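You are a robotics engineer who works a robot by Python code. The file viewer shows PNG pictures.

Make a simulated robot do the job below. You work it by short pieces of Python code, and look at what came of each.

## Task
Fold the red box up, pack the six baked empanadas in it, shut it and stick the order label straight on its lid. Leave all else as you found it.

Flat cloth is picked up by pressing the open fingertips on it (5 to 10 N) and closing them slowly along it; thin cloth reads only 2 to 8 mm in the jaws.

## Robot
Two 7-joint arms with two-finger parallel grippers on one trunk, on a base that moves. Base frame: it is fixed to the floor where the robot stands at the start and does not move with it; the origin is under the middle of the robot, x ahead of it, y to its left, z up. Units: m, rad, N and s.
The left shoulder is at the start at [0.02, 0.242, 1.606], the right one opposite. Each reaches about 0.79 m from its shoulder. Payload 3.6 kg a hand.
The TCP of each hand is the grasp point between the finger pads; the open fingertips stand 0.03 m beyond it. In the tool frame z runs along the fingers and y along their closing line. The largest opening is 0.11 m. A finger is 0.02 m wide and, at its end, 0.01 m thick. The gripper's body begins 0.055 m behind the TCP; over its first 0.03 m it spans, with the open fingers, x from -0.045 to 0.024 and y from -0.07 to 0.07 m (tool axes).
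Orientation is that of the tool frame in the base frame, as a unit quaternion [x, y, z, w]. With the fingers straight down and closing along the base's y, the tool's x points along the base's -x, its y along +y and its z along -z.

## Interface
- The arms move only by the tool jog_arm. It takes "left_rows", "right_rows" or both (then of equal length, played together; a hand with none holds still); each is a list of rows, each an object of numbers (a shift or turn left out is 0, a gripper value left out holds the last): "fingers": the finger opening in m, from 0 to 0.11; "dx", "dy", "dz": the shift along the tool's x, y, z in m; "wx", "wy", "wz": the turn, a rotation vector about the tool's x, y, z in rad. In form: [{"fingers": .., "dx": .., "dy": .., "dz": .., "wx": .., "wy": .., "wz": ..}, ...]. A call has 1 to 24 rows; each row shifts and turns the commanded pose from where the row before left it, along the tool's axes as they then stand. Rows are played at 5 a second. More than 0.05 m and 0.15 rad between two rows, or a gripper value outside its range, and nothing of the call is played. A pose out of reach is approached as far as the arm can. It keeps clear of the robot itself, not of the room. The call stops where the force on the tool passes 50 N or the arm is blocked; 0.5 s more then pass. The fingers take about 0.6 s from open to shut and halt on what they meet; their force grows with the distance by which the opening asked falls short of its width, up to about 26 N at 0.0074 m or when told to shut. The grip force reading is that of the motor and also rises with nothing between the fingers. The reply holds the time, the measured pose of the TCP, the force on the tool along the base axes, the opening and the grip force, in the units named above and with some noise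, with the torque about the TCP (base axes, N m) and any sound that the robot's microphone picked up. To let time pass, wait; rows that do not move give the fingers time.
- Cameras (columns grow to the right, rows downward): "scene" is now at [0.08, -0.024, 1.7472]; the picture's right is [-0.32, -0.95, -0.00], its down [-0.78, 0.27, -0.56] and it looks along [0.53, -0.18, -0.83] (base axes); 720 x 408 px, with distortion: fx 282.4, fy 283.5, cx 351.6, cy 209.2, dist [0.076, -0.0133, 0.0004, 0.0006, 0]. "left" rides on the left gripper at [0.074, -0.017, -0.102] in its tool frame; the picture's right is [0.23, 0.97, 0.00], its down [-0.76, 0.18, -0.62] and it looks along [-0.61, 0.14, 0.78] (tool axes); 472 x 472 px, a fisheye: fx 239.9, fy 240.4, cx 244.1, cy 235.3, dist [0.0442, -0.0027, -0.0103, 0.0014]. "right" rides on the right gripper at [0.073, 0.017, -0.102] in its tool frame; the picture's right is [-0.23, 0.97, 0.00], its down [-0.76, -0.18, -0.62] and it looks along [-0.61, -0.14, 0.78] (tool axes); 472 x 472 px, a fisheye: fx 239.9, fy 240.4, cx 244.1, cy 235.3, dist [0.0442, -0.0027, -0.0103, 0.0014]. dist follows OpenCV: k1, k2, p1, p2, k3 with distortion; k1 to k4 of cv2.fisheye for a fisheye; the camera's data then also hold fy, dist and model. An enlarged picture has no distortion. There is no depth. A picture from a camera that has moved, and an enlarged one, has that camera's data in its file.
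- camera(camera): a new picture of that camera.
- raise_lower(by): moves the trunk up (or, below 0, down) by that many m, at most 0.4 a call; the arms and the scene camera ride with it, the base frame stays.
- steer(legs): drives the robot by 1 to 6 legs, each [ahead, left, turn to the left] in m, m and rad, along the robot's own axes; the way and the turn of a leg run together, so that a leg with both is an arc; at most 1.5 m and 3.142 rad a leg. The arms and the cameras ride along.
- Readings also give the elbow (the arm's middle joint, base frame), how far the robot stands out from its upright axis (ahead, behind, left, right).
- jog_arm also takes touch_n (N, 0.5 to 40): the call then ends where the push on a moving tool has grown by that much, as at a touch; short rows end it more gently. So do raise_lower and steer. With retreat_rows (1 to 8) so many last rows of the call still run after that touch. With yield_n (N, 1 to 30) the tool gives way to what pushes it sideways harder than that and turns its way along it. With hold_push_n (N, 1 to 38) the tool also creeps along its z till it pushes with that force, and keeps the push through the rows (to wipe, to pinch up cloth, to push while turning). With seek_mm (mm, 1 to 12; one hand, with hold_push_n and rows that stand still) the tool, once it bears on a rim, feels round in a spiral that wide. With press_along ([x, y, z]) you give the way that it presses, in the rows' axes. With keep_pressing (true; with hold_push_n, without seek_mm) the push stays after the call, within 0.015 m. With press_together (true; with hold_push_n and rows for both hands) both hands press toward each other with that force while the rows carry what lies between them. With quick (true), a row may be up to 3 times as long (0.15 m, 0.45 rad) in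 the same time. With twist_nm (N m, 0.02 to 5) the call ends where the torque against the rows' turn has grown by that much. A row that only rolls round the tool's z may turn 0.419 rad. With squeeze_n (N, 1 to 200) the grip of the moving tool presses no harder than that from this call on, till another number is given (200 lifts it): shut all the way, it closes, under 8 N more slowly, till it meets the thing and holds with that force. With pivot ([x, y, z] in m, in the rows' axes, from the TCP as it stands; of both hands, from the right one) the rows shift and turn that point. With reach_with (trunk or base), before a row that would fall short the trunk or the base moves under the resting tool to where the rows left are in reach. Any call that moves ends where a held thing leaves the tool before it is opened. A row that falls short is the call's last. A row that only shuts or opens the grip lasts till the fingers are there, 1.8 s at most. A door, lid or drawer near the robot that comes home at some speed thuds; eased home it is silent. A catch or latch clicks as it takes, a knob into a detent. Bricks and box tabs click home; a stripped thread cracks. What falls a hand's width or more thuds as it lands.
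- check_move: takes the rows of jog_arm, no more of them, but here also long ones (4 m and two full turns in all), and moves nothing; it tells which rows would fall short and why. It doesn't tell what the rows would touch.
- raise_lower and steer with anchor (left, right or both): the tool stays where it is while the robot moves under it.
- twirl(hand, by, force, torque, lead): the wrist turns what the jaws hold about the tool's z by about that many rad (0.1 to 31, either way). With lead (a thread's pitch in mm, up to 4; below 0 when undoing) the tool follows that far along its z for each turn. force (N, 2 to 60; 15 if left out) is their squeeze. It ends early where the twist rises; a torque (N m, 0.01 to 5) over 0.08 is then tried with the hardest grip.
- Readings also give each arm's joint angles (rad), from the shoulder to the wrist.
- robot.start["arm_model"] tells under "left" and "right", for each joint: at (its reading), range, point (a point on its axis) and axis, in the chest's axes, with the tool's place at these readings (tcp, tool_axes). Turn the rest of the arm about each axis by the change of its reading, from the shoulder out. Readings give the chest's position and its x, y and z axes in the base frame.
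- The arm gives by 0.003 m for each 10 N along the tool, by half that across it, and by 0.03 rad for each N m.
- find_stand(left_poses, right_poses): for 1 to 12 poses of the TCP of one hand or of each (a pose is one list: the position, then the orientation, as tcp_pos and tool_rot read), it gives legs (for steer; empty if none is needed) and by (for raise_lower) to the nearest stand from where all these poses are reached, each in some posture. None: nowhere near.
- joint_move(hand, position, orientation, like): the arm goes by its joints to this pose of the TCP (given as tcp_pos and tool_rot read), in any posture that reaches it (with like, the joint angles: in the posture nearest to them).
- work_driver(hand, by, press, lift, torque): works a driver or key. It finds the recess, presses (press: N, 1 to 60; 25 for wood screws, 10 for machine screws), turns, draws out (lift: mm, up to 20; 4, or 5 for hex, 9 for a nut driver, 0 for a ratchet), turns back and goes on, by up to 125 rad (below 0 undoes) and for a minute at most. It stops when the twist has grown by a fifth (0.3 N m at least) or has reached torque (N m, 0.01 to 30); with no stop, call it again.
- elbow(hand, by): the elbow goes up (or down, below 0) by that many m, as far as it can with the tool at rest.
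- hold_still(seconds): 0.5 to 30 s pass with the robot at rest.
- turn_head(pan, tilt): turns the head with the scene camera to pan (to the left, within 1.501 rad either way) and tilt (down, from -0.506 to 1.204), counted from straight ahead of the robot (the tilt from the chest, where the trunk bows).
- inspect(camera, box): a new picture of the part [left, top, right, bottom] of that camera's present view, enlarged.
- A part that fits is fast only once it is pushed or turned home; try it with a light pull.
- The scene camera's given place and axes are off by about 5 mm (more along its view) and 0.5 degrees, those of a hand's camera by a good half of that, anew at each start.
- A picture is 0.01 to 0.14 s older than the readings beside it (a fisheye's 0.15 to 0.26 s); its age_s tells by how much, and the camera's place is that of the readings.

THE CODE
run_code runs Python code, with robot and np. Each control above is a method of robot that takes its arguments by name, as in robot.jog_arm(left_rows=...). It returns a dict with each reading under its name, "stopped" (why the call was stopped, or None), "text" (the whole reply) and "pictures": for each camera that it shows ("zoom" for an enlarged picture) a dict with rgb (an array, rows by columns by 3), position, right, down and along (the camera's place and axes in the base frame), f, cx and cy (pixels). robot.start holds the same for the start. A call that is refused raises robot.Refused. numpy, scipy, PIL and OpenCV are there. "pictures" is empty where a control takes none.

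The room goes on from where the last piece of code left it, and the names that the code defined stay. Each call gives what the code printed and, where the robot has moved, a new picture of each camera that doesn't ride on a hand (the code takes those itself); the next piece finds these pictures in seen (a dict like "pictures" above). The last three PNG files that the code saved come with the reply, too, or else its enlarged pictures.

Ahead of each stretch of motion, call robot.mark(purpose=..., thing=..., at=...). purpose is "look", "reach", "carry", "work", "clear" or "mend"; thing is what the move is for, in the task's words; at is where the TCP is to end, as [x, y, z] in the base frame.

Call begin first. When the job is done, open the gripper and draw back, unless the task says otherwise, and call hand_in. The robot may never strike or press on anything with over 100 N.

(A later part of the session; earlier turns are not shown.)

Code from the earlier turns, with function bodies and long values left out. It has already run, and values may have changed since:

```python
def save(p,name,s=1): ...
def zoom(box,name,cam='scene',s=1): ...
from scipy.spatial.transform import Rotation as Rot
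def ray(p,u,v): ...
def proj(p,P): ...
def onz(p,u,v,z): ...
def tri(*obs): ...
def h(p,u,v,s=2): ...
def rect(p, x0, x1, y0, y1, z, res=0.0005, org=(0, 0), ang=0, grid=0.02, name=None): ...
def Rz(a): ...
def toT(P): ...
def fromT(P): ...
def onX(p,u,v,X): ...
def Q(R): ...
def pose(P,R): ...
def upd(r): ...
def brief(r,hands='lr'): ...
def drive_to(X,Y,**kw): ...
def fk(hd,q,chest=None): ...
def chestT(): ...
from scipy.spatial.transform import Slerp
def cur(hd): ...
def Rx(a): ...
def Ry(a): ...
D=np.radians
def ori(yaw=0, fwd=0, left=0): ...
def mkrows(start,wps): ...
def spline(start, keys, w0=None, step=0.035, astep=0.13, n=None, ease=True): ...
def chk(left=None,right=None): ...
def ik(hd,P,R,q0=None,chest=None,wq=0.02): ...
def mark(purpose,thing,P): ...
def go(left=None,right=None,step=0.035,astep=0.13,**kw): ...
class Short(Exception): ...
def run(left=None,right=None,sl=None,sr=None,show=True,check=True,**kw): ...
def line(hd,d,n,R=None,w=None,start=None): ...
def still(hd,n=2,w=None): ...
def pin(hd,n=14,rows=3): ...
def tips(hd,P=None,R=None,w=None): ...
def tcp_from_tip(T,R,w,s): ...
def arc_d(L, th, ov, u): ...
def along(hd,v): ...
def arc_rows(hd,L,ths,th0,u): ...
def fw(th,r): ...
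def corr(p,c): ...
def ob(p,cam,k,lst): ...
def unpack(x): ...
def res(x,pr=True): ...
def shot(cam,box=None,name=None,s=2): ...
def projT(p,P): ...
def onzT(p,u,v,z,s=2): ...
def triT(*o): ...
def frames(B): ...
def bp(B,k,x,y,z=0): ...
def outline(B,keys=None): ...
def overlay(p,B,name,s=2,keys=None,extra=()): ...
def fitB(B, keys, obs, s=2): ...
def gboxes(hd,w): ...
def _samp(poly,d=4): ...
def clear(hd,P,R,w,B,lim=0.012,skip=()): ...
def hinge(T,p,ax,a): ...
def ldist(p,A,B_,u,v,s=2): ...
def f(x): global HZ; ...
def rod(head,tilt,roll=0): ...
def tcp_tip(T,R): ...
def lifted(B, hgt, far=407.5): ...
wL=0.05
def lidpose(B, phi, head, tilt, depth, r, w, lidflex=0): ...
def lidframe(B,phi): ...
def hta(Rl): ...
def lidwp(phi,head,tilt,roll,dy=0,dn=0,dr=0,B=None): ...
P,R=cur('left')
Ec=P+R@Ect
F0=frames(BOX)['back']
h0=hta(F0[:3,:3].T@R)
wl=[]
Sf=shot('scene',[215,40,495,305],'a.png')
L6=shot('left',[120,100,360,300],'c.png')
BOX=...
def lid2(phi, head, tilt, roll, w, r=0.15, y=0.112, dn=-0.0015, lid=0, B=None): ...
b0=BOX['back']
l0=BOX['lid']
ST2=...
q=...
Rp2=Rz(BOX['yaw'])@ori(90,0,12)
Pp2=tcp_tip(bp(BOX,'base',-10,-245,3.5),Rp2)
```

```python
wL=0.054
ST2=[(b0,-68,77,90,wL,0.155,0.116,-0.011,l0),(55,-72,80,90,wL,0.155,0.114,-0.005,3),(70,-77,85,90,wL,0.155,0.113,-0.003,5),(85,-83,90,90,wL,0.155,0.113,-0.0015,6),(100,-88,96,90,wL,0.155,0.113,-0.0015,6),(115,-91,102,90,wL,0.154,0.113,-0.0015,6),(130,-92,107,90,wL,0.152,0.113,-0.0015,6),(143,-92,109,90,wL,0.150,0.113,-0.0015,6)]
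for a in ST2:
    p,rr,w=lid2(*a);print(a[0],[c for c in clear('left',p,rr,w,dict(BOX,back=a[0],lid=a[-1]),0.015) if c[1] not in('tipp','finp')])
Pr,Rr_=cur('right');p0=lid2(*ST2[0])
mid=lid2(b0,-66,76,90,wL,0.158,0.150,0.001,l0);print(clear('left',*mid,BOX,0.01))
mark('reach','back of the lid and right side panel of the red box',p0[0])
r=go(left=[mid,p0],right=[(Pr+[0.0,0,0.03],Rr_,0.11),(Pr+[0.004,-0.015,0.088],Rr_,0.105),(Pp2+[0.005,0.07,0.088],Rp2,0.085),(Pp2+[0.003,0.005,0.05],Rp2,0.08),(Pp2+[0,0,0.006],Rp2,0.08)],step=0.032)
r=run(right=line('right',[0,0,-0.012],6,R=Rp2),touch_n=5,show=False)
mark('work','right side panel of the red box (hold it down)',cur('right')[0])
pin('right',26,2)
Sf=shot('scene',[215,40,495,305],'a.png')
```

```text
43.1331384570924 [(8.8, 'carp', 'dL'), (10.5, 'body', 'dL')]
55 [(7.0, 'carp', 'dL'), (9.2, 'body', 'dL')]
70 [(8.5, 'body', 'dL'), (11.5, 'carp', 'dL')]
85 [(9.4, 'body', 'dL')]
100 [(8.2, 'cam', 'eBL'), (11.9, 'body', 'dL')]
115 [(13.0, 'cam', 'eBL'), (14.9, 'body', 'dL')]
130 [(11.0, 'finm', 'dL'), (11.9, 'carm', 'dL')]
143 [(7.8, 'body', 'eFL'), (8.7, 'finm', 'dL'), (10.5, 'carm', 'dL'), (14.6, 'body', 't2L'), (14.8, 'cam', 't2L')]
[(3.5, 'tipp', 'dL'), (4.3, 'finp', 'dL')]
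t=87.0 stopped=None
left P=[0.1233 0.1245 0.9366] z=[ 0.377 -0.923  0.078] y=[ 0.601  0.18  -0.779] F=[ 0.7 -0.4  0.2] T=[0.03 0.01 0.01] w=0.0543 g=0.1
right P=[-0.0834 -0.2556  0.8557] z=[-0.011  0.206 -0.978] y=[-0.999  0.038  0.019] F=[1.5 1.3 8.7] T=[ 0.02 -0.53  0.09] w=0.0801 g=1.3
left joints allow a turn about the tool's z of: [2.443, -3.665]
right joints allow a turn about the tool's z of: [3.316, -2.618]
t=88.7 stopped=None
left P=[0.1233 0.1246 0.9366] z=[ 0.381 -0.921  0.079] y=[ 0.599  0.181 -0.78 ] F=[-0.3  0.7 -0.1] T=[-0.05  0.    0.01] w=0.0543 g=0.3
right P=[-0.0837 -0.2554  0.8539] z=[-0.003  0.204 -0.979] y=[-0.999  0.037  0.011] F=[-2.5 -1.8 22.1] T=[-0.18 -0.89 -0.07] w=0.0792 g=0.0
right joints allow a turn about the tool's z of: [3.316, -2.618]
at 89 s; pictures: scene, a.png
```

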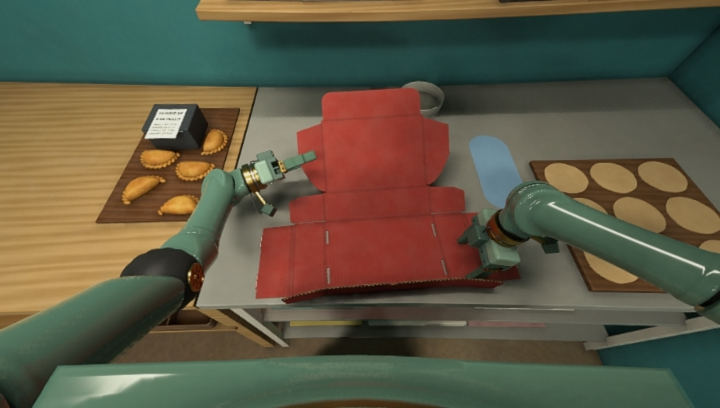

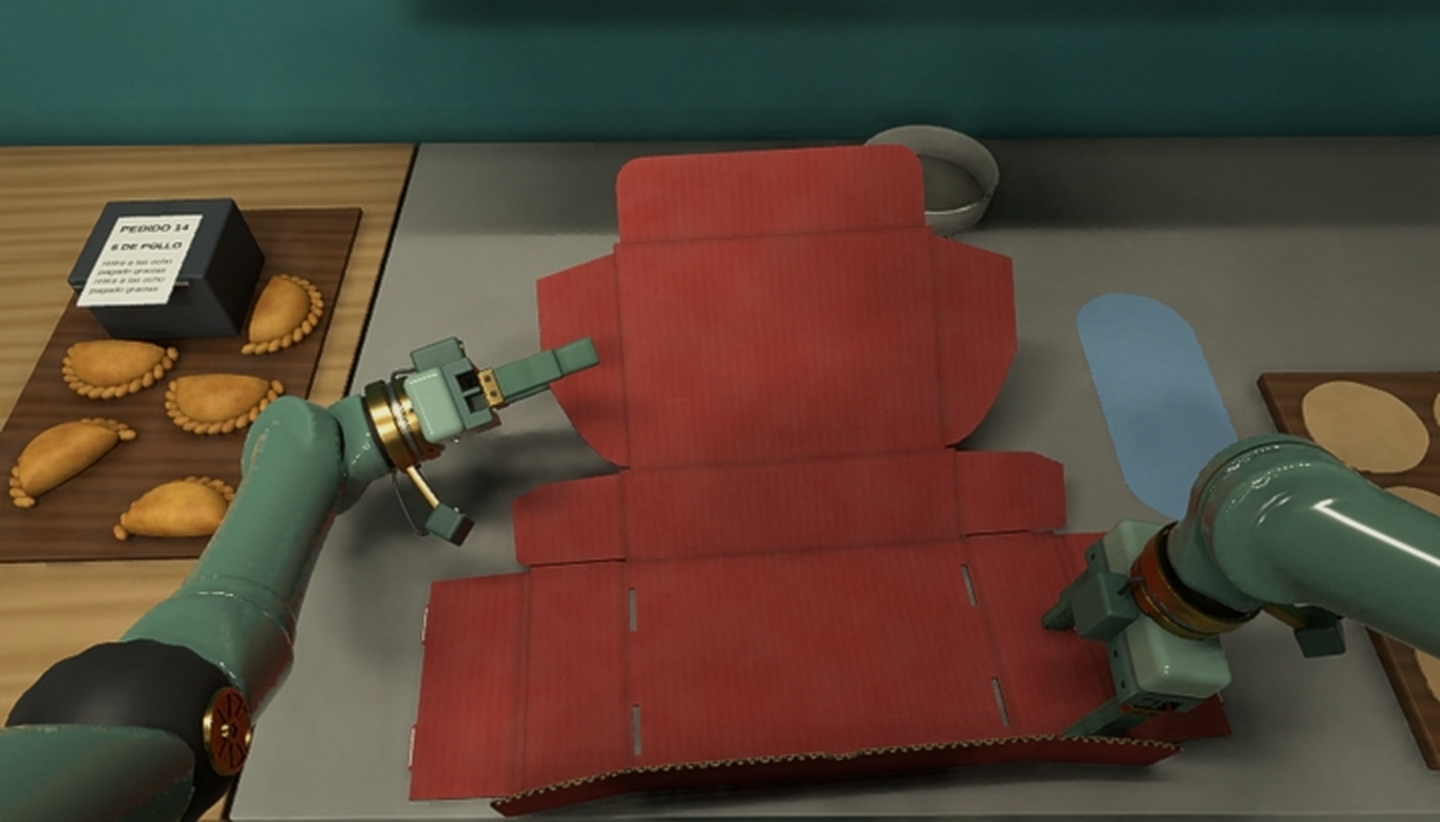

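```python
L6=shot('left',[120,100,360,300],'c.png')
BOX=fitB(BOX,['x','y','yaw','back','lid','dL','front'],[(Sf,'t2L',-85.4,288.6,1.5,409,798),(Sf,'t2L',85.4,288.6,1.5,432,582),(Sf,'t2R',-85.4,-288.6,1.5,1230,735),(Sf,'dR',312.5,-190,1.5,1012,258),(Sf,'eBL',145.7,221.5,1.5,513,507),(Sf,'eBR',145.7,-221.5,1.5,1062,465),(Sf,'lid',341,126.7,1.5,615,244),(Sf,'lid',341,-126.7,1.5,930,226),(Sf,'dL',312.5,190,1.5,537,281),(Sf,'eFL',-145.7,221.5,0,491,804),(Sf,'eFR',-145.7,-221.5,0,1181,750)])
overlay(Sf,BOX,'a.png')
Ti=np.linalg.inv(frames(BOX)['base']);print([(Ti@np.r_[t,1])[:3] for t in tips('right')])
for ph in (90,110,130,143): print(ph,clear('right',*cur('right'),0.08,dict(BOX,back=ph,lid=6),0.02,skip=('t2R','t1R','sR')))
print(clear('left',*cur('left'),wL,BOX,0.02))
```

```text
{'x': -0.0605, 'y': -0.0644, 'yaw': 0.0769, 'back': 34.7795, 'lid': 0.1342, 'dL': 18.0713, 'front': 83.1351} res [-0.   1.1 -0.5 -0.1  0.4 -0.5  0.2  0.4 -0.7 -2.6 -0.1 -0.3 -0.5  0.7  1.2  0.7 -0.2 -0.1 -0.   0.1  0.1 -0.2]
[array([-0.0767, -0.1781,  0.0033]), array([ 0.0019, -0.1871,  0.0024])]
90 [(1.5, 'tipm', 'table'), (2.4, 'tipp', 'table'), (3.9, 'finp', 'eFR'), (4.7, 'carp', 'eFR'), (8.0, 'tipp', 'eFR'), (18.9, 'body', 'eFR')]
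110 [(-6.8, 'wrist', 'dR'), (-4.3, 'wrist2', 'dR'), (-3.4, 'body', 'dR'), (1.5, 'tipm', 'table'), (2.4, 'tipp', 'table'), (3.9, 'finp', 'eFR'), (4.7, 'carp', 'eFR'), (8.0, 'tipp', 'eFR'), (15.0, 'pack', 'dR'), (18.9, 'body', 'eFR')]
130 [(-14.1, 'body', 'dR'), (-12.9, 'pack', 'dR'), (-2.3, 'wrist', 'dR'), (1.5, 'tipm', 'table'), (2.4, 'tipp', 'table'), (3.9, 'finp', 'eFR'), (4.7, 'carp', 'eFR'), (8.0, 'tipp', 'eFR'), (13.7, 'carm', 'dR'), (18.9, 'body', 'eFR')]
143 [(-21.5, 'body', 'dR'), (-5.8, 'pack', 'dR'), (1.5, 'tipm', 'table'), (2.4, 'tipp', 'table'), (3.9, 'finp', 'eFR'), (4.7, 'carp', 'eFR'), (8.0, 'tipp', 'eFR'), (15.4, 'finm', 'eBR'), (15.8, 'carp', 'dR'), (16.3, 'finm', 'dR'), (18.1, 'carm', 'dR'), (18.9, 'body', 'eFR')]
[(2.7, 'tipp', 'dL'), (6.8, 'finp', 'dL'), (18.5, 'tipp', 'lid'), (19.3, 'wrist2', 'table')]
at 89 s; pictures: c.png, a.png
```

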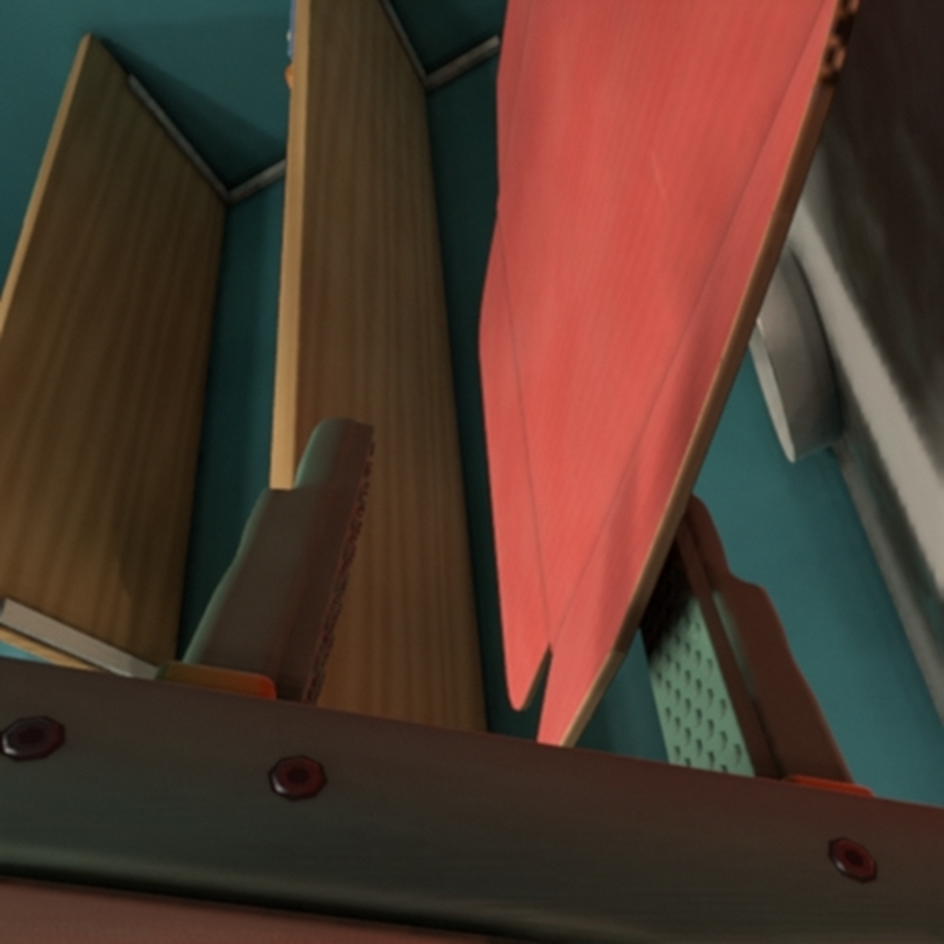

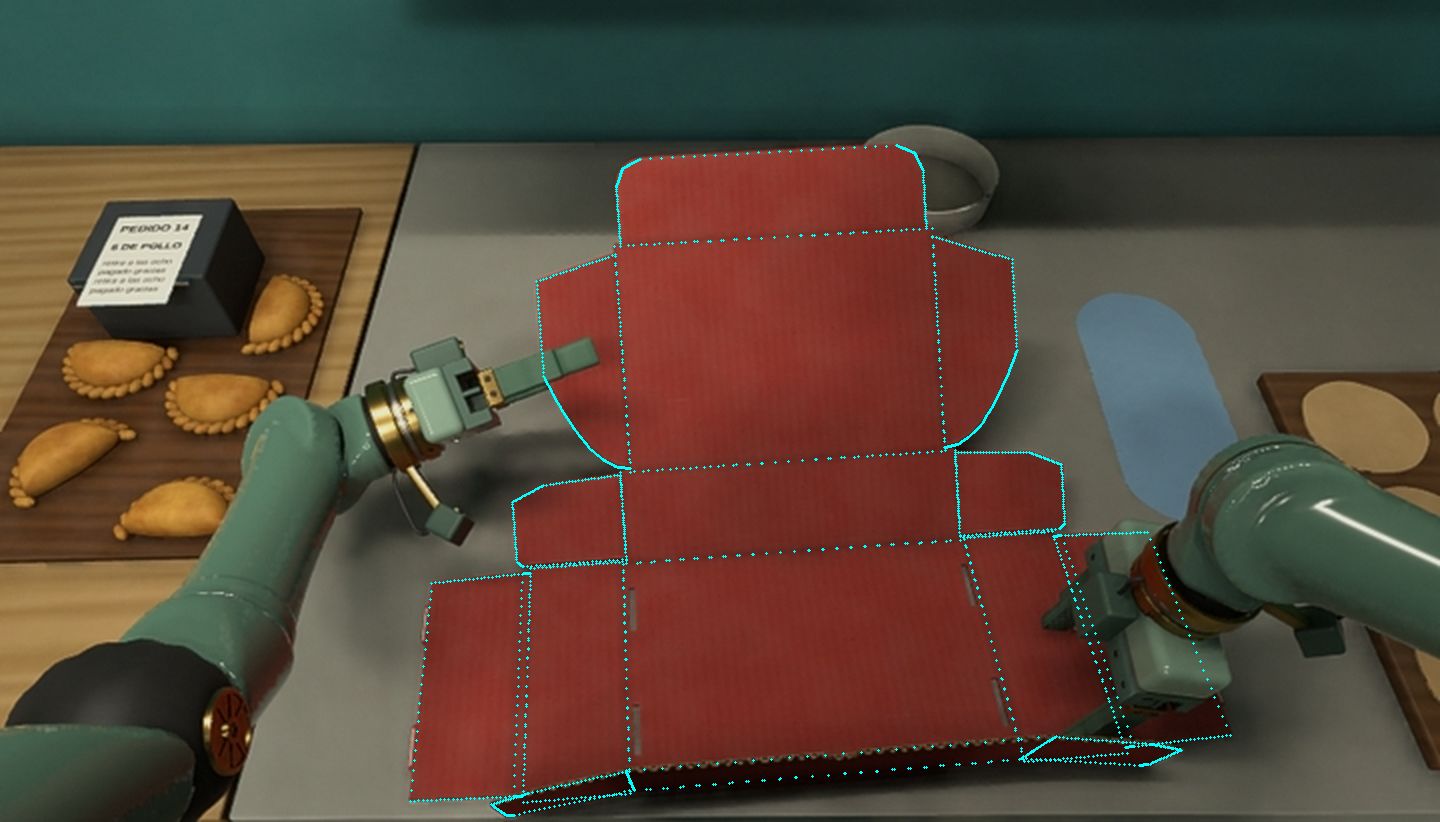

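```python
Bn=dict(BOX,x=-0.064,y=-0.006,yaw=0.0)
Pr,Rr_=cur('right');Fa=frames(BOX)['base']
piv_t=np.array([0.01,0,0.03]);piv=Pr+Rr_@piv_t;pl=np.linalg.inv(Fa)@np.r_[piv,1];Rloc=Fa[:3,:3].T@Rr_
ax=np.cross([0,0,1],np.cross(Rloc[:,1],[0,0,1]));ax/=np.linalg.norm(ax)   # closing line, level
ax=-ax if ax[0]<0 else ax
wr=[]
for u in [0.0,0.08,0.22,0.4,0.6,0.78,0.92,1.0,1.0]:
    b={**BOX,**{k:BOX[k]+(Bn[k]-BOX[k])*u for k in('x','y','yaw')}};F=frames(b)['base']
    Rr2=F[:3,:3]@Rot.from_rotvec(ax*D(27*u)).as_matrix()@Ry(-D(2.0))@Rloc
    wr.append(((F@pl)[:3]-Rr2@piv_t,Rr2))
print(wr[-1][0],wr[-1][1][:,2])
for ph in (90,110,130,143): print(ph,clear('right',*wr[-1],0.08,dict(Bn,back=ph,lid=8),0.015,skip=('t1R','sR')))
print(clear('left',*cur('left'),wL,Bn,0.02));print(clear('left',*cur('left'),wL,dict(Bn,back=38),0.02))
chk(right=wr)
```

```text
[-0.1046 -0.2092  0.8521] [ 0.0951  0.6224 -0.7769]
90 [(0.9, 'tipp', 'table'), (2.7, 'finp', 'eFR'), (2.8, 'tipm', 'table'), (3.3, 'carp', 'eFR'), (8.1, 'tipp', 'eFR'), (14.7, 'tipm', 't2R')]
110 [(0.9, 'tipp', 'table'), (2.7, 'finp', 'eFR'), (2.8, 'tipm', 'table'), (3.3, 'carp', 'eFR'), (8.1, 'tipp', 'eFR'), (14.7, 'tipm', 't2R')]
130 [(0.9, 'tipp', 'table'), (2.7, 'finp', 'eFR'), (2.8, 'tipm', 'table'), (3.3, 'carp', 'eFR'), (8.1, 'tipp', 'eFR'), (14.7, 'tipm', 't2R')]
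143 [(0.9, 'tipp', 'table'), (2.7, 'finp', 'eFR'), (2.8, 'tipm', 'table'), (3.3, 'carp', 'eFR'), (7.8, 'pack', 'dR'), (8.1, 'tipp', 'eFR'), (14.7, 'tipm', 't2R')]
[(-10.0, 'finp', 'dL'), (-4.7, 'carp', 'dL'), (-3.5, 'tipp', 'lid'), (-1.5, 'finp', 'lid'), (-1.1, 'tipp', 'dL'), (6.2, 'body', 'dL'), (11.7, 'pack', 'dL'), (18.4, 'wrist', 'eBL'), (19.3, 'wrist2', 'table')]
[(-4.1, 'tipp', 'dL'), (-4.1, 'tipp', 'lid'), (-3.6, 'finp', 'dL'), (-2.5, 'finp', 'lid'), (1.5, 'carp', 'dL'), (4.4, 'body', 'dL'), (10.1, 'pack', 'dL'), (17.2, 'wrist', 'eBL'), (19.3, 'wrist2', 'table')]
every row is in reach
at 89 s; pictures: scene
```

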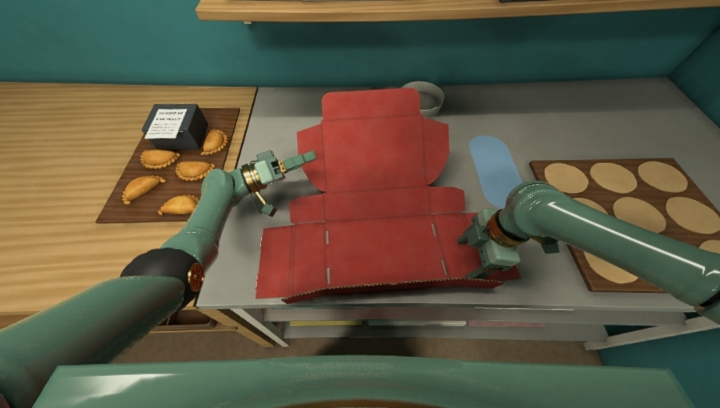

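```python
Bn=dict(BOX,x=-0.064,y=-0.010,yaw=0.0);wr=[]
for u in [0.0,0.08,0.22,0.4,0.6,0.78,0.92,1.0,1.0]:
    b={**BOX,**{k:BOX[k]+(Bn[k]-BOX[k])*u for k in('x','y','yaw')}};F=frames(b)['base']
    Rr2=F[:3,:3]@Rot.from_rotvec(ax*D(32*u)).as_matrix()@Ry(-D(1.2))@Rloc
    wr.append(((F@pl)[:3]-Rr2@piv_t,Rr2))
mark('mend','red box blank (slide it back to the middle)',wr[-1][0])
r=run(right=wr,hold_push_n=15,press_along=[float(a) for a in wr[4][1].T@np.array([0,0,-1.])]);print(tips('right'))
pin('right',26,2)
Sf=shot('scene',[215,40,495,305],'a.png');L6=shot('left',[120,100,360,300],'c.png')
```

```text
t=90.8 stopped=None
left P=[0.1244 0.125  0.9366] z=[ 0.383 -0.92   0.08 ] y=[ 0.601  0.182 -0.778] F=[2.2 2.2 0.5] T=[ 0.08 -0.05  0.08] w=0.0544 g=0.6
right P=[-0.1049 -0.2188  0.8514] z=[ 0.087  0.689 -0.72 ] y=[-0.991  0.13   0.005] F=[ 0.1 -5.3 10.1] T=[-0.07 -0.42 -0.2 ] w=0.0802 g=0.4
right joints allow a turn about the tool's z of: [4.189, -2.094]
[array([-0.142 , -0.1929,  0.83  ]), array([-0.0625, -0.2033,  0.8296])]
t=91.5 stopped=None
left P=[0.1234 0.1234 0.937 ] z=[ 0.38  -0.922  0.078] y=[ 0.598  0.18  -0.781] F=[0.4 0.8 0.2] T=[ 0.   -0.01  0.01] w=0.0544 g=0.1
right P=[-0.1046 -0.2184  0.8504] z=[ 0.089  0.695 -0.713] y=[-0.991  0.131  0.004] F=[-3.8 -5.8 26. ] T=[ 0.11 -0.47 -0.24] w=0.0799 g=0.0
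right joints allow a turn about the tool's z of: [4.189, -2.094]
at 91 s; pictures: scene, a.png, c.png
```

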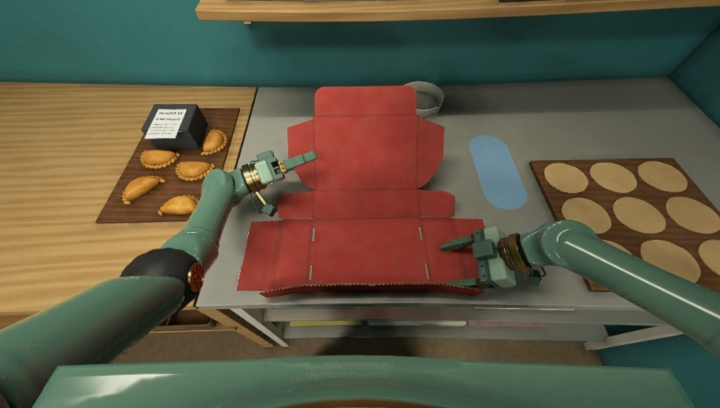

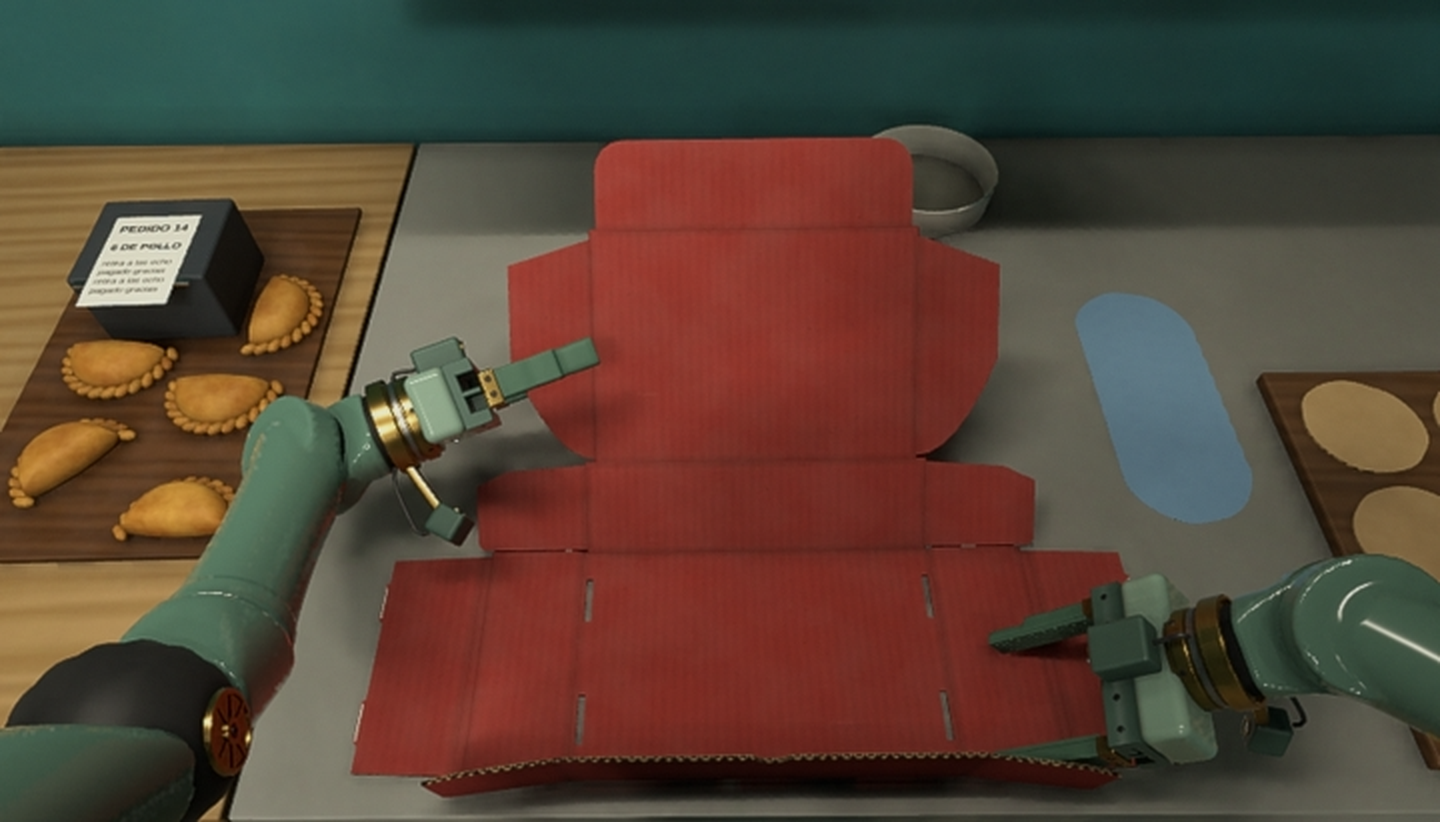

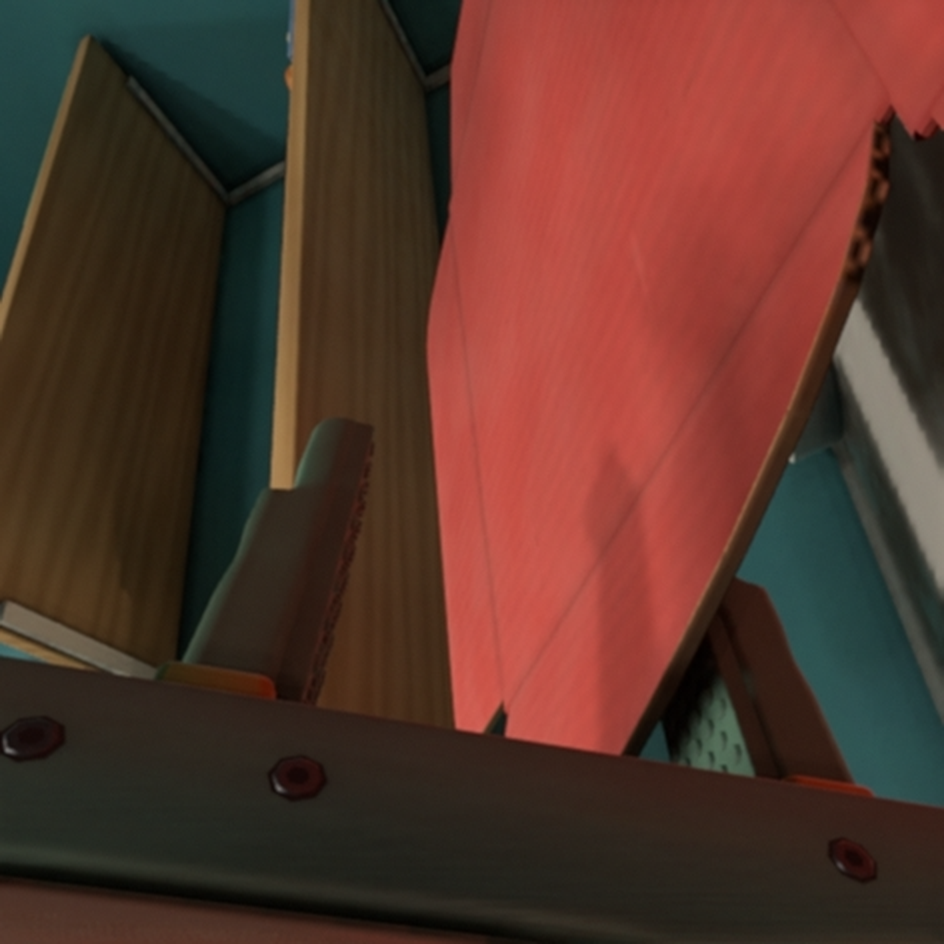

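```python
BOX=fitB(dict(Bn,back=40),['x','y','yaw','back','lid','dL','front'],[(Sf,'t2L',-85.4,288.6,1.5,352,772),(Sf,'t2L',85.4,288.6,1.5,396,562),(Sf,'t2R',85.4,-288.6,1.5,1118,553),(Sf,'dR',312.5,-190,1.5,999,265),(Sf,'eBL',145.7,221.5,1.5,479,488),(Sf,'eBR',145.7,-221.5,1.5,1034,481),(Sf,'lid',341,126.7,1.5,590,231),(Sf,'lid',341,-126.7,1.5,917,229),(Sf,'dL',312.5,190,1.5,508,267),(Sf,'eFL',-145.7,221.5,0,422,784),(L6,'lid',341,126.7,1.5,504,712)])
Fl=frames(BOX)['lid'];P,R=cur('left');print(np.linalg.inv(Fl)@np.r_[tips('left')[0],1],hta(Fl[:3,:3].T@R),clear('left',P,R,wL,BOX,0.015))
for ph in (130,143): print(ph,clear('right',*cur('right'),0.08,dict(BOX,back=ph,lid=10),0.02,skip=('t1R','sR')))
```

```text
{'x': -0.061, 'y': -0.0279, 'yaw': 0.0086, 'back': 38.2576, 'lid': 1.2217, 'dL': 18.2881, 'front': 81.774} res [-0.4  0.6 -0.5 -0.6 -0.5 -0.5  0.2  0.3 -0.9 -0.6 -0.2 -0.5 -0.1  0.7  0.7 -0.2  0.   0.   0.4  0.   0.1 -0.5]
[ 0.2465  0.1267 -0.0019  1.    ] (np.float64(-69.99887863472304), np.float64(79.86879730585586), np.float64(88.37260340926672)) [(-0.1, 'tipp', 'dL'), (-0.1, 'tipp', 'lid'), (2.1, 'finp', 'dL'), (11.7, 'carp', 'dL')]
130 [(-4.3, 'carp', 'eFR'), (-3.1, 'finp', 'eFR'), (1.2, 'tipp', 'eFR'), (1.3, 'tipm', 'table'), (1.6, 'tipp', 'table'), (8.9, 'body', 'eFR'), (10.5, 'pack', 'dR'), (17.0, 'finm', 'table'), (17.3, 'finp', 'table'), (18.8, 'tipp', 'front')]
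143 [(-4.3, 'carp', 'eFR'), (-3.1, 'finp', 'eFR'), (1.2, 'tipp', 'eFR'), (1.3, 'tipm', 'table'), (1.6, 'tipp', 'table'), (3.1, 'pack', 'dR'), (8.9, 'body', 'eFR'), (13.7, 'body', 'dR'), (17.0, 'finm', 'table'), (17.3, 'finp', 'table'), (18.8, 'tipp', 'front')]
at 91 s; pictures: none, as the robot has not moved
```

```python
from scipy.interpolate import PchipInterpolator
KT=np.array([(38.3,-70,80,88.4,0.156,0.1267,-0.002,1.2),(44,-71,80,89,0.156,0.118,-0.003,1.5),(55,-73,82,90,0.156,0.114,-0.003,3),(70,-77,85,90,0.156,0.113,-0.003,5),(85,-83,90,90,0.156,0.113,-0.002,6),(100,-88,96,90,0.155,0.113,-0.0015,6),(115,-91,102,90,0.154,0.113,-0.0015,6),(130,-92,107,90,0.153,0.113,-0.0015,6),(145,-92,109,90,0.152,0.113,-0.0015,7)])
fK=PchipInterpolator(KT[:,0],KT[:,1:])
def lid3(ph):
    a=fK(ph);return lid2(ph,a[0],a[1],a[2],wL,a[3],a[4],a[5],a[6])
mark('work','back wall and lid of the red box',lid3(140)[0])
wl=[lid3(a)[:2] for a in [40,44,49,55,62,69,76,83,90,97,104,111,118,124,130,134,136,136,136]]
r=run(left=wl)
Sf=shot('scene',[215,120,495,345],'a.png');L6=shot('left',None,'c.png')
```

```text
Traceback (most recent call last):
  File "code64", line 9, in <module>
    r=run(left=wl)
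  File "code18", line 15, in run
    r=upd(robot.jog_arm(**a,**kw))
          ~~~~~~~~~~~~~^^^^^^^^^^
Refused: row 7 steps farther than a row can; nothing moved
at 91 s; pictures: scene
```

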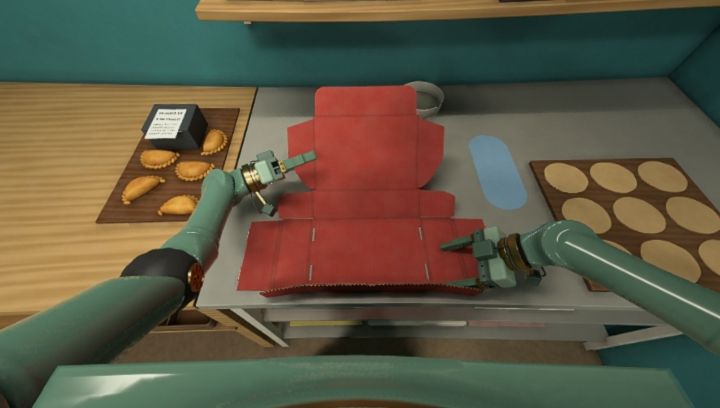

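```python
def subdiv(start,wps):
    out=[];P,R=start;w0=None
    for wp in wps:
        P2,R2=np.array(wp[0],float),wp[1];w=wp[2] if len(wp)>2 else None
        n=int(max(1,np.ceil(np.linalg.norm(P2-P)/0.049),np.ceil(Rot.from_matrix(R.T@R2).magnitude()/0.148)))
        sl=Slerp([0,1],Rot.from_matrix(np.array([R,R2])))
        for i in range(1,n+1): out.append((P+(P2-P)*i/n,sl(i/n).as_matrix(),w if (w is None or w0 is None) else w0+(w-w0)*i/n))
        P,R,w0=P2,R2,w
    return out
wl=[lid3(a)[:2] for a in [40,44,49]+list(np.linspace(55,133,14))+[136,136,136]]
wl=subdiv(cur('left'),wl);print(len(wl))
r=run(left=wl)
Sf=shot('scene',[215,120,495,345],'a.png');L6=shot('left',None,'c.png')
```

```text
20
t=95.5 stopped=None
left P=[-0.098   0.1233  0.9097] z=[-0.153 -0.953 -0.26 ] y=[ 0.592 -0.299  0.748] F=[0.8 0.1 0.8] T=[-0.06  0.01  0.03] w=0.0545 g=0.9
right P=[-0.1044 -0.2181  0.8504] z=[ 0.087  0.697 -0.711] y=[-0.992  0.126  0.002] F=[-2.5 -6.  24.8] T=[ 0.11 -0.44 -0.03] w=0.0799 g=0.0
left joints allow a turn about the tool's z of: [1.047, -5.585]
at 96 s; pictures: scene, a.png, c.png
```

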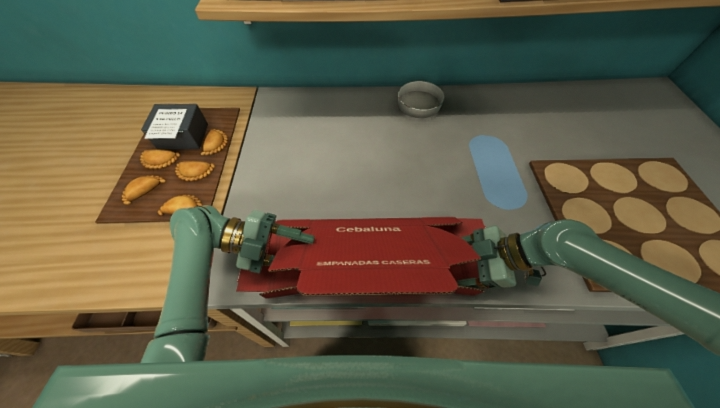

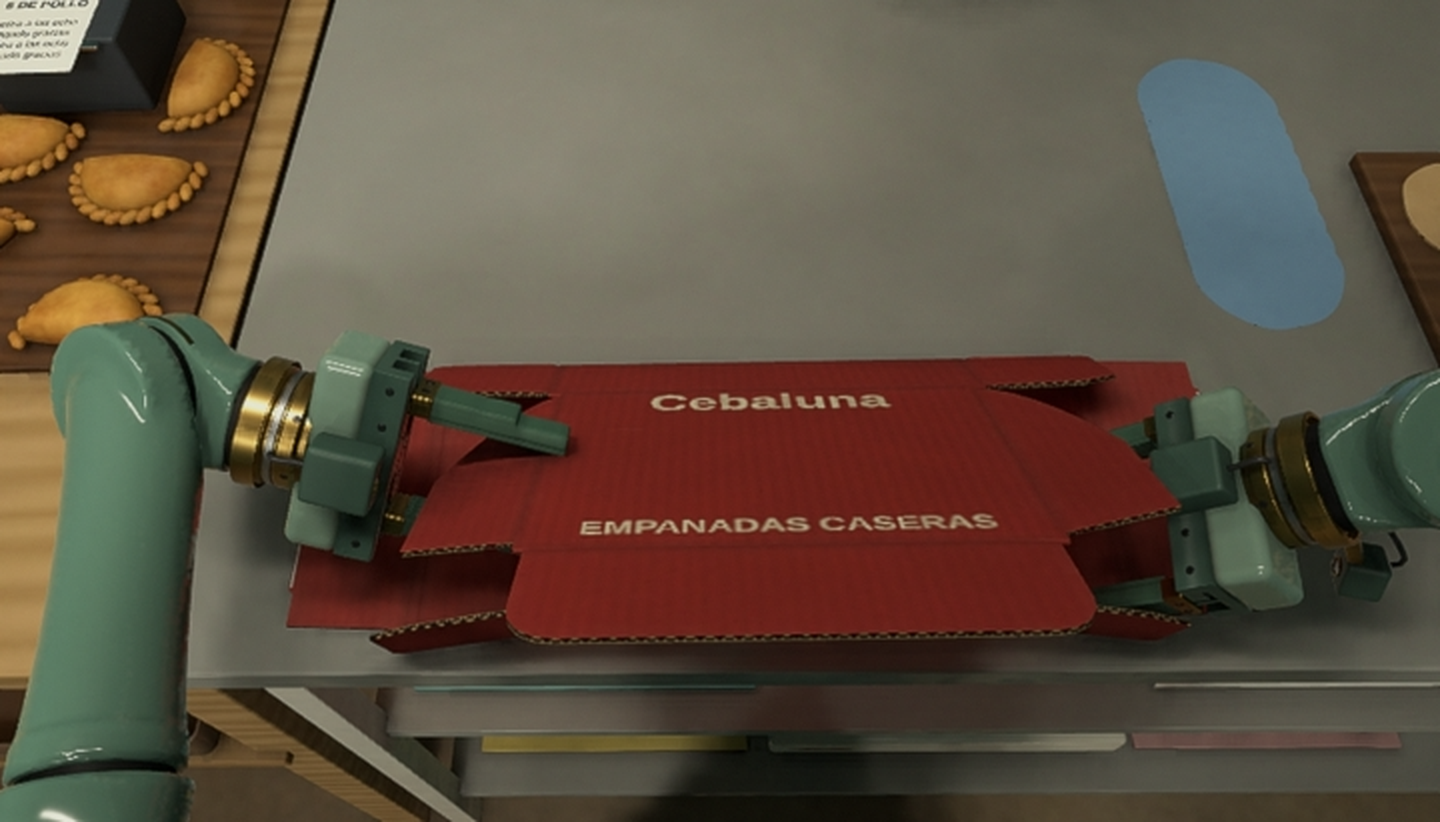

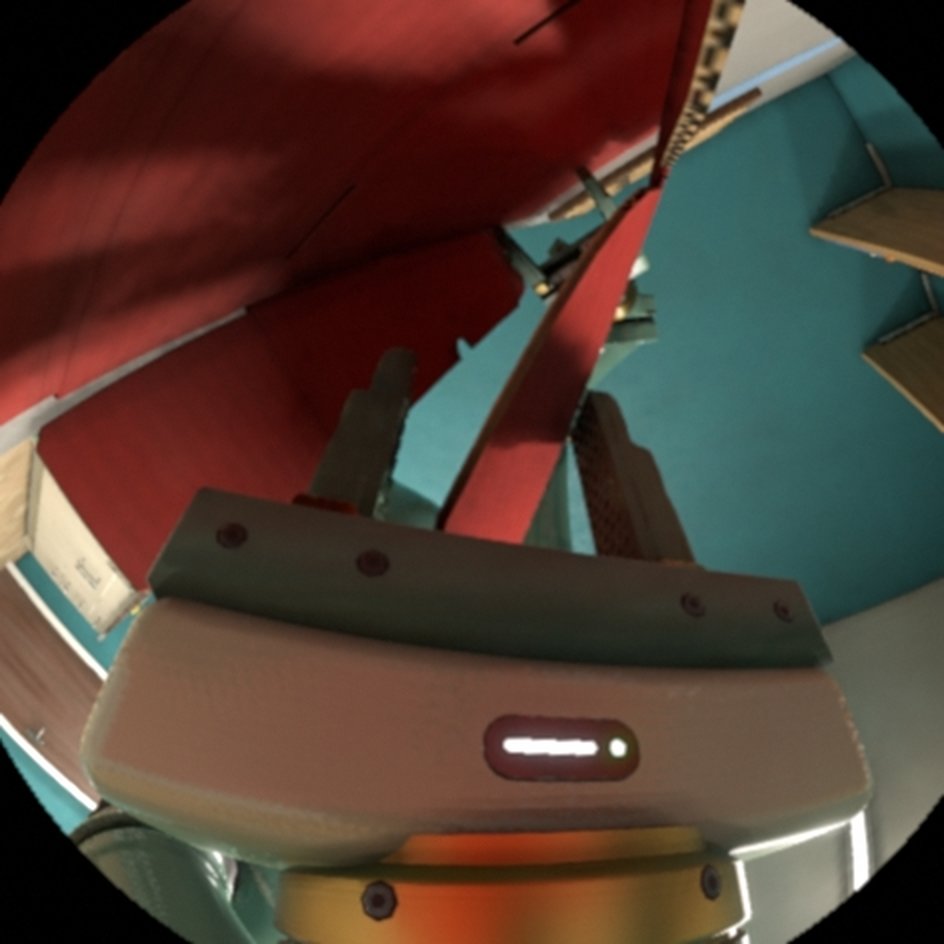

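```python
BOX=fitB(dict(BOX,back=136,lid=5),['x','y','yaw','back','lid','dL','eBL','eBR'],[(Sf,'t2L',-85.4,288.6,1.5,287,626),(Sf,'t2R',85.4,-288.6,1.5,1185,363),(Sf,'dR',312.5,-190,0,1179,509),(Sf,'eBR',145.7,-221.5,0,1113,377),(Sf,'lid',341,126.7,0,514,548),(Sf,'lid',341,-126.7,0,1069,538),(Sf,'dL',312.5,190,0,402,553),(Sf,'eFL',-145.7,221.5,0,371,638),(Sf,'back',163.3,135,0,551,397),(Sf,'back',163.3,-135,0,990,387)])
overlay(Sf,BOX,'a.png')
print(clear('left',*cur('left'),wL,BOX,0.03));print(clear('right',*cur('right'),0.08,BOX,0.02))
for ph in (143,147,151): print(ph,clear('left',*lid3(ph),dict(BOX,back=min(ph,144),lid=7+(ph-min(ph,144))*1.9),0.02))
```

```text
{'x': -0.0625, 'y': -0.0274, 'yaw': 0.0121, 'back': 134.7155, 'lid': 7.4352, 'dL': 16.937, 'eBL': 0.0, 'eBR': -1.066} res [-0.2 -0.2 -0.  -0.   0.4 -1.1  1.3  0.1  0.5  0.2 -0.2  0.8  0.7 -0.3 -0.1  0.2 -0.9 -0.7 -1.7  1. ]
[(-0.8, 'tipp', 'lid'), (2.6, 'tipp', 'dL'), (7.8, 'finp', 'dL'), (9.3, 'finp', 'lid'), (12.2, 'finm', 'dL'), (13.5, 'carm', 'dL'), (18.2, 'cam', 'eBL'), (18.8, 'body', 'dL'), (20.5, 'cam', 't2L'), (21.4, 'body', 'eFL'), (23.2, 'cam', 'table'), (23.3, 'pack', 'dL'), (28.9, 'tipm', 'eFL'), (28.9, 'tipm', 'front'), (29.9, 'body', 't2L')]
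[(-4.4, 'carp', 'eFR'), (-2.0, 'finp', 'eFR'), (-1.1, 'tipm', 'sR'), (-0.7, 'tipp', 'sR'), (1.4, 'tipm', 'table'), (1.6, 'tipp', 'table'), (2.3, 'tipp', 'eFR'), (8.6, 'pack', 'dR'), (8.8, 'body', 'eFR'), (14.4, 'finm', 'sR'), (14.6, 'finp', 'sR'), (17.1, 'finm', 'table'), (17.3, 'finp', 'table'), (18.3, 'finm', 't1R'), (18.7, 'tipm', 't1R'), (19.0, 'tipp', 'front')]
143 [(0.3, 'tipp', 'lid'), (4.5, 'tipp', 'dL'), (9.0, 'body', 'eFL'), (9.0, 'finp', 'dL'), (9.2, 'finm', 'dL'), (9.7, 'finp', 'lid'), (10.7, 'carm', 'dL'), (14.3, 'body', 't2L'), (15.7, 'cam', 't2L'), (16.4, 'body', 't1L'), (16.9, 'body', 'table'), (18.3, 'cam', 'table'), (18.4, 'cam', 'eBL'), (18.8, 'body', 'dL'), (19.3, 'tipm', 'front'), (19.4, 'tipm', 'eFL')]
147 [(-0.6, 'tipp', 'lid'), (3.6, 'tipp', 'dL'), (4.2, 'body', 't2L'), (5.3, 'body', 'eFL'), (6.8, 'body', 'table'), (8.3, 'finp', 'dL'), (8.9, 'body', 't1L'), (9.0, 'finm', 'dL'), (9.4, 'finp', 'lid'), (10.6, 'carm', 'dL'), (11.8, 'cam', 't2L'), (14.5, 'cam', 'table'), (14.8, 'body', 'sL'), (15.4, 'tipm', 'base'), (15.6, 'pack', 'eFL'), (15.7, 'tipm', 'eFL'), (15.7, 'tipm', 'front'), (15.8, 'tipm', 'sL'), (16.3, 'finm', 'sL'), (17.7, 'cam', 'eBL'), (17.9, 'finm', 'eFL'), (18.1, 'tipm', 'table'), (18.9, 'finm', 'table'), (19.1, 'body', 'dL')]
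151 [(-3.8, 'body', 'table'), (-3.5, 'body', 't2L'), (-1.5, 'tipp', 'lid'), (2.5, 'body', 'eFL'), (2.7, 'tipp', 'dL'), (2.8, 'pack', 'eFL'), (4.2, 'tipm', 'base'), (4.7, 'body', 't1L'), (5.0, 'finm', 'sL'), (5.2, 'tipm', 'sL'), (6.9, 'tipm', 'table'), (7.2, 'cam', 't2L'), (7.5, 'finp', 'dL'), (7.6, 'finm', 'table'), (8.8, 'finm', 'dL'), (8.8, 'finp', 'lid'), (9.9, 'cam', 'table'), (10.4, 'carm', 'dL'), (10.9, 'body', 'sL'), (12.9, 'tipm', 'eFL'), (12.9, 'tipm', 'front'), (13.1, 'carm', 'sL'), (14.1, 'carm', 't1L'), (14.9, 'finm', 'eFL'), (15.6, 'carm', 'table'), (16.2, 'carm', 't2L'), (16.5, 'cam', 'eBL'), (18.6, 'finm', 'base'), (19.5, 'body', 'dL')]
at 96 s; pictures: a.png
```

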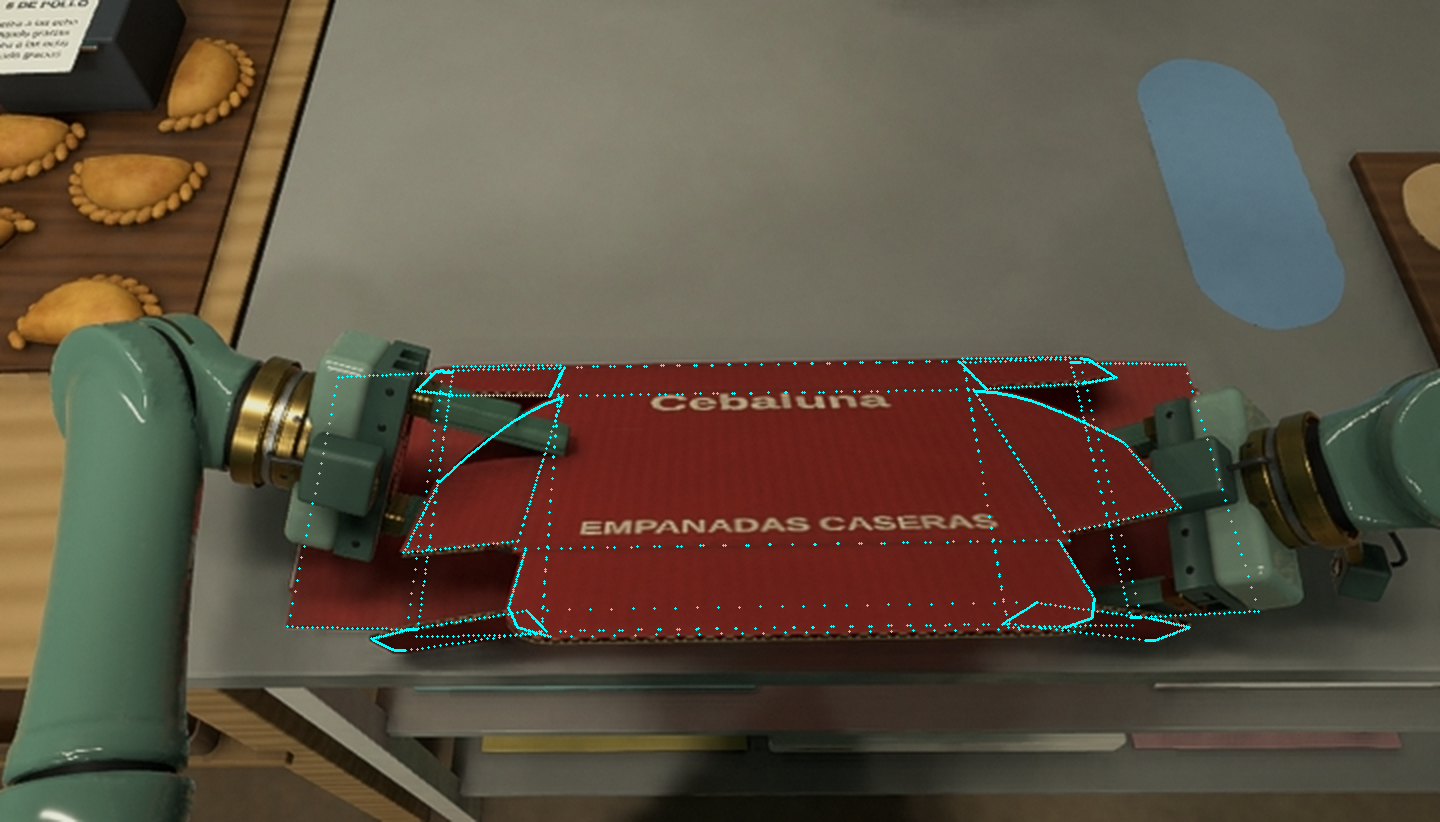

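```python
P,R=cur('left');Tn=tips('left')[0];Fb=frames(BOX)['base'];Tb=(np.linalg.inv(Fb)@np.r_[Tn,1])[:3]-[0.0906,0,0]
rr=np.hypot(Tb[0],Tb[2]);pa=np.degrees(np.arctan2(Tb[2],Tb[0]));print(rr,pa)
def endp(da,u):
    T=(Fb@np.array([0.0906+(rr-0.001*u)*np.cos(D(pa+da)),Tb[1],(rr-0.001*u)*np.sin(D(pa+da)),1]))[:3]
    R2=Rx(D(4*u))@Ry(-D(7*u))@R
    return tcp_from_tip(T,R2,wL+0.004*u,1),R2,wL+0.004*u
print(endp(14,1)[1][:,2],clear('left',*endp(14,1),dict(BOX,back=143,lid=18.5),0.015));print(clear('right',*cur('right'),0.08,dict(BOX,back=143,lid=18.5),0.01));chk(left=[endp(14,1)[:2]])
```

```text
0.15146175424540925 138.3871423342569
[-0.12   -0.9317 -0.3429] [(-1.3, 'tipp', 'lid'), (1.7, 'tipp', 'dL'), (3.7, 'body', 't2L'), (4.1, 'body', 'eFL'), (5.4, 'cam', 't2L'), (5.9, 'body', 'table'), (7.7, 'finp', 'dL'), (7.8, 'tipm', 'eFL'), (7.8, 'tipm', 'front'), (8.1, 'cam', 'table'), (8.3, 'finm', 'dL'), (9.4, 'finp', 'lid'), (9.4, 'tipm', 'base'), (9.4, 'tipm', 'sL'), (10.2, 'finm', 'eFL'), (11.3, 'finm', 'sL'), (12.0, 'tipm', 'table'), (12.1, 'carm', 'dL'), (13.0, 'body', 't1L'), (14.0, 'finm', 'table')]
[(-4.4, 'carp', 'eFR'), (-2.0, 'finp', 'eFR'), (-1.1, 'tipm', 'sR'), (-0.7, 'tipp', 'sR'), (1.4, 'tipm', 'table'), (1.6, 'tipp', 'table'), (2.3, 'tipp', 'eFR'), (7.3, 'body', 'dR'), (8.8, 'body', 'eFR')]
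every row is in reach
at 96 s; pictures: scene
```

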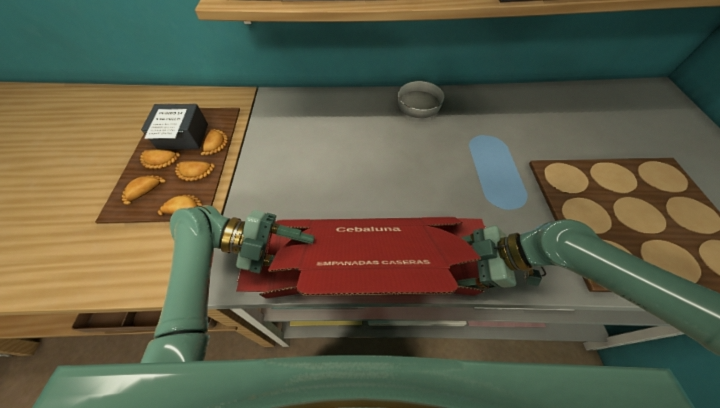

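```python
wl=[endp(14*u,u) for u in (0.25,0.5,0.75,1.0,1.0,1.0,1.0)]
r=run(left=wl,touch_n=8)
Sf=shot('scene',[215,120,495,345],'a.png')
```

```text
t=97.7 stopped=None
left P=[-0.1168  0.1243  0.8799] z=[-0.115 -0.932 -0.344] y=[ 0.495 -0.354  0.794] F=[ 2.6 -1.   2.6] T=[-0.09 -0.01  0.1 ] w=0.0586 g=2.2
right P=[-0.1043 -0.2178  0.8504] z=[ 0.085  0.697 -0.712] y=[-0.992  0.123  0.002] F=[-2.4 -6.1 24.8] T=[ 0.07 -0.49  0.06] w=0.0799 g=0.0
left joints allow a turn about the tool's z of: [0.524, -5.76]
at 98 s; pictures: scene, a.png
```

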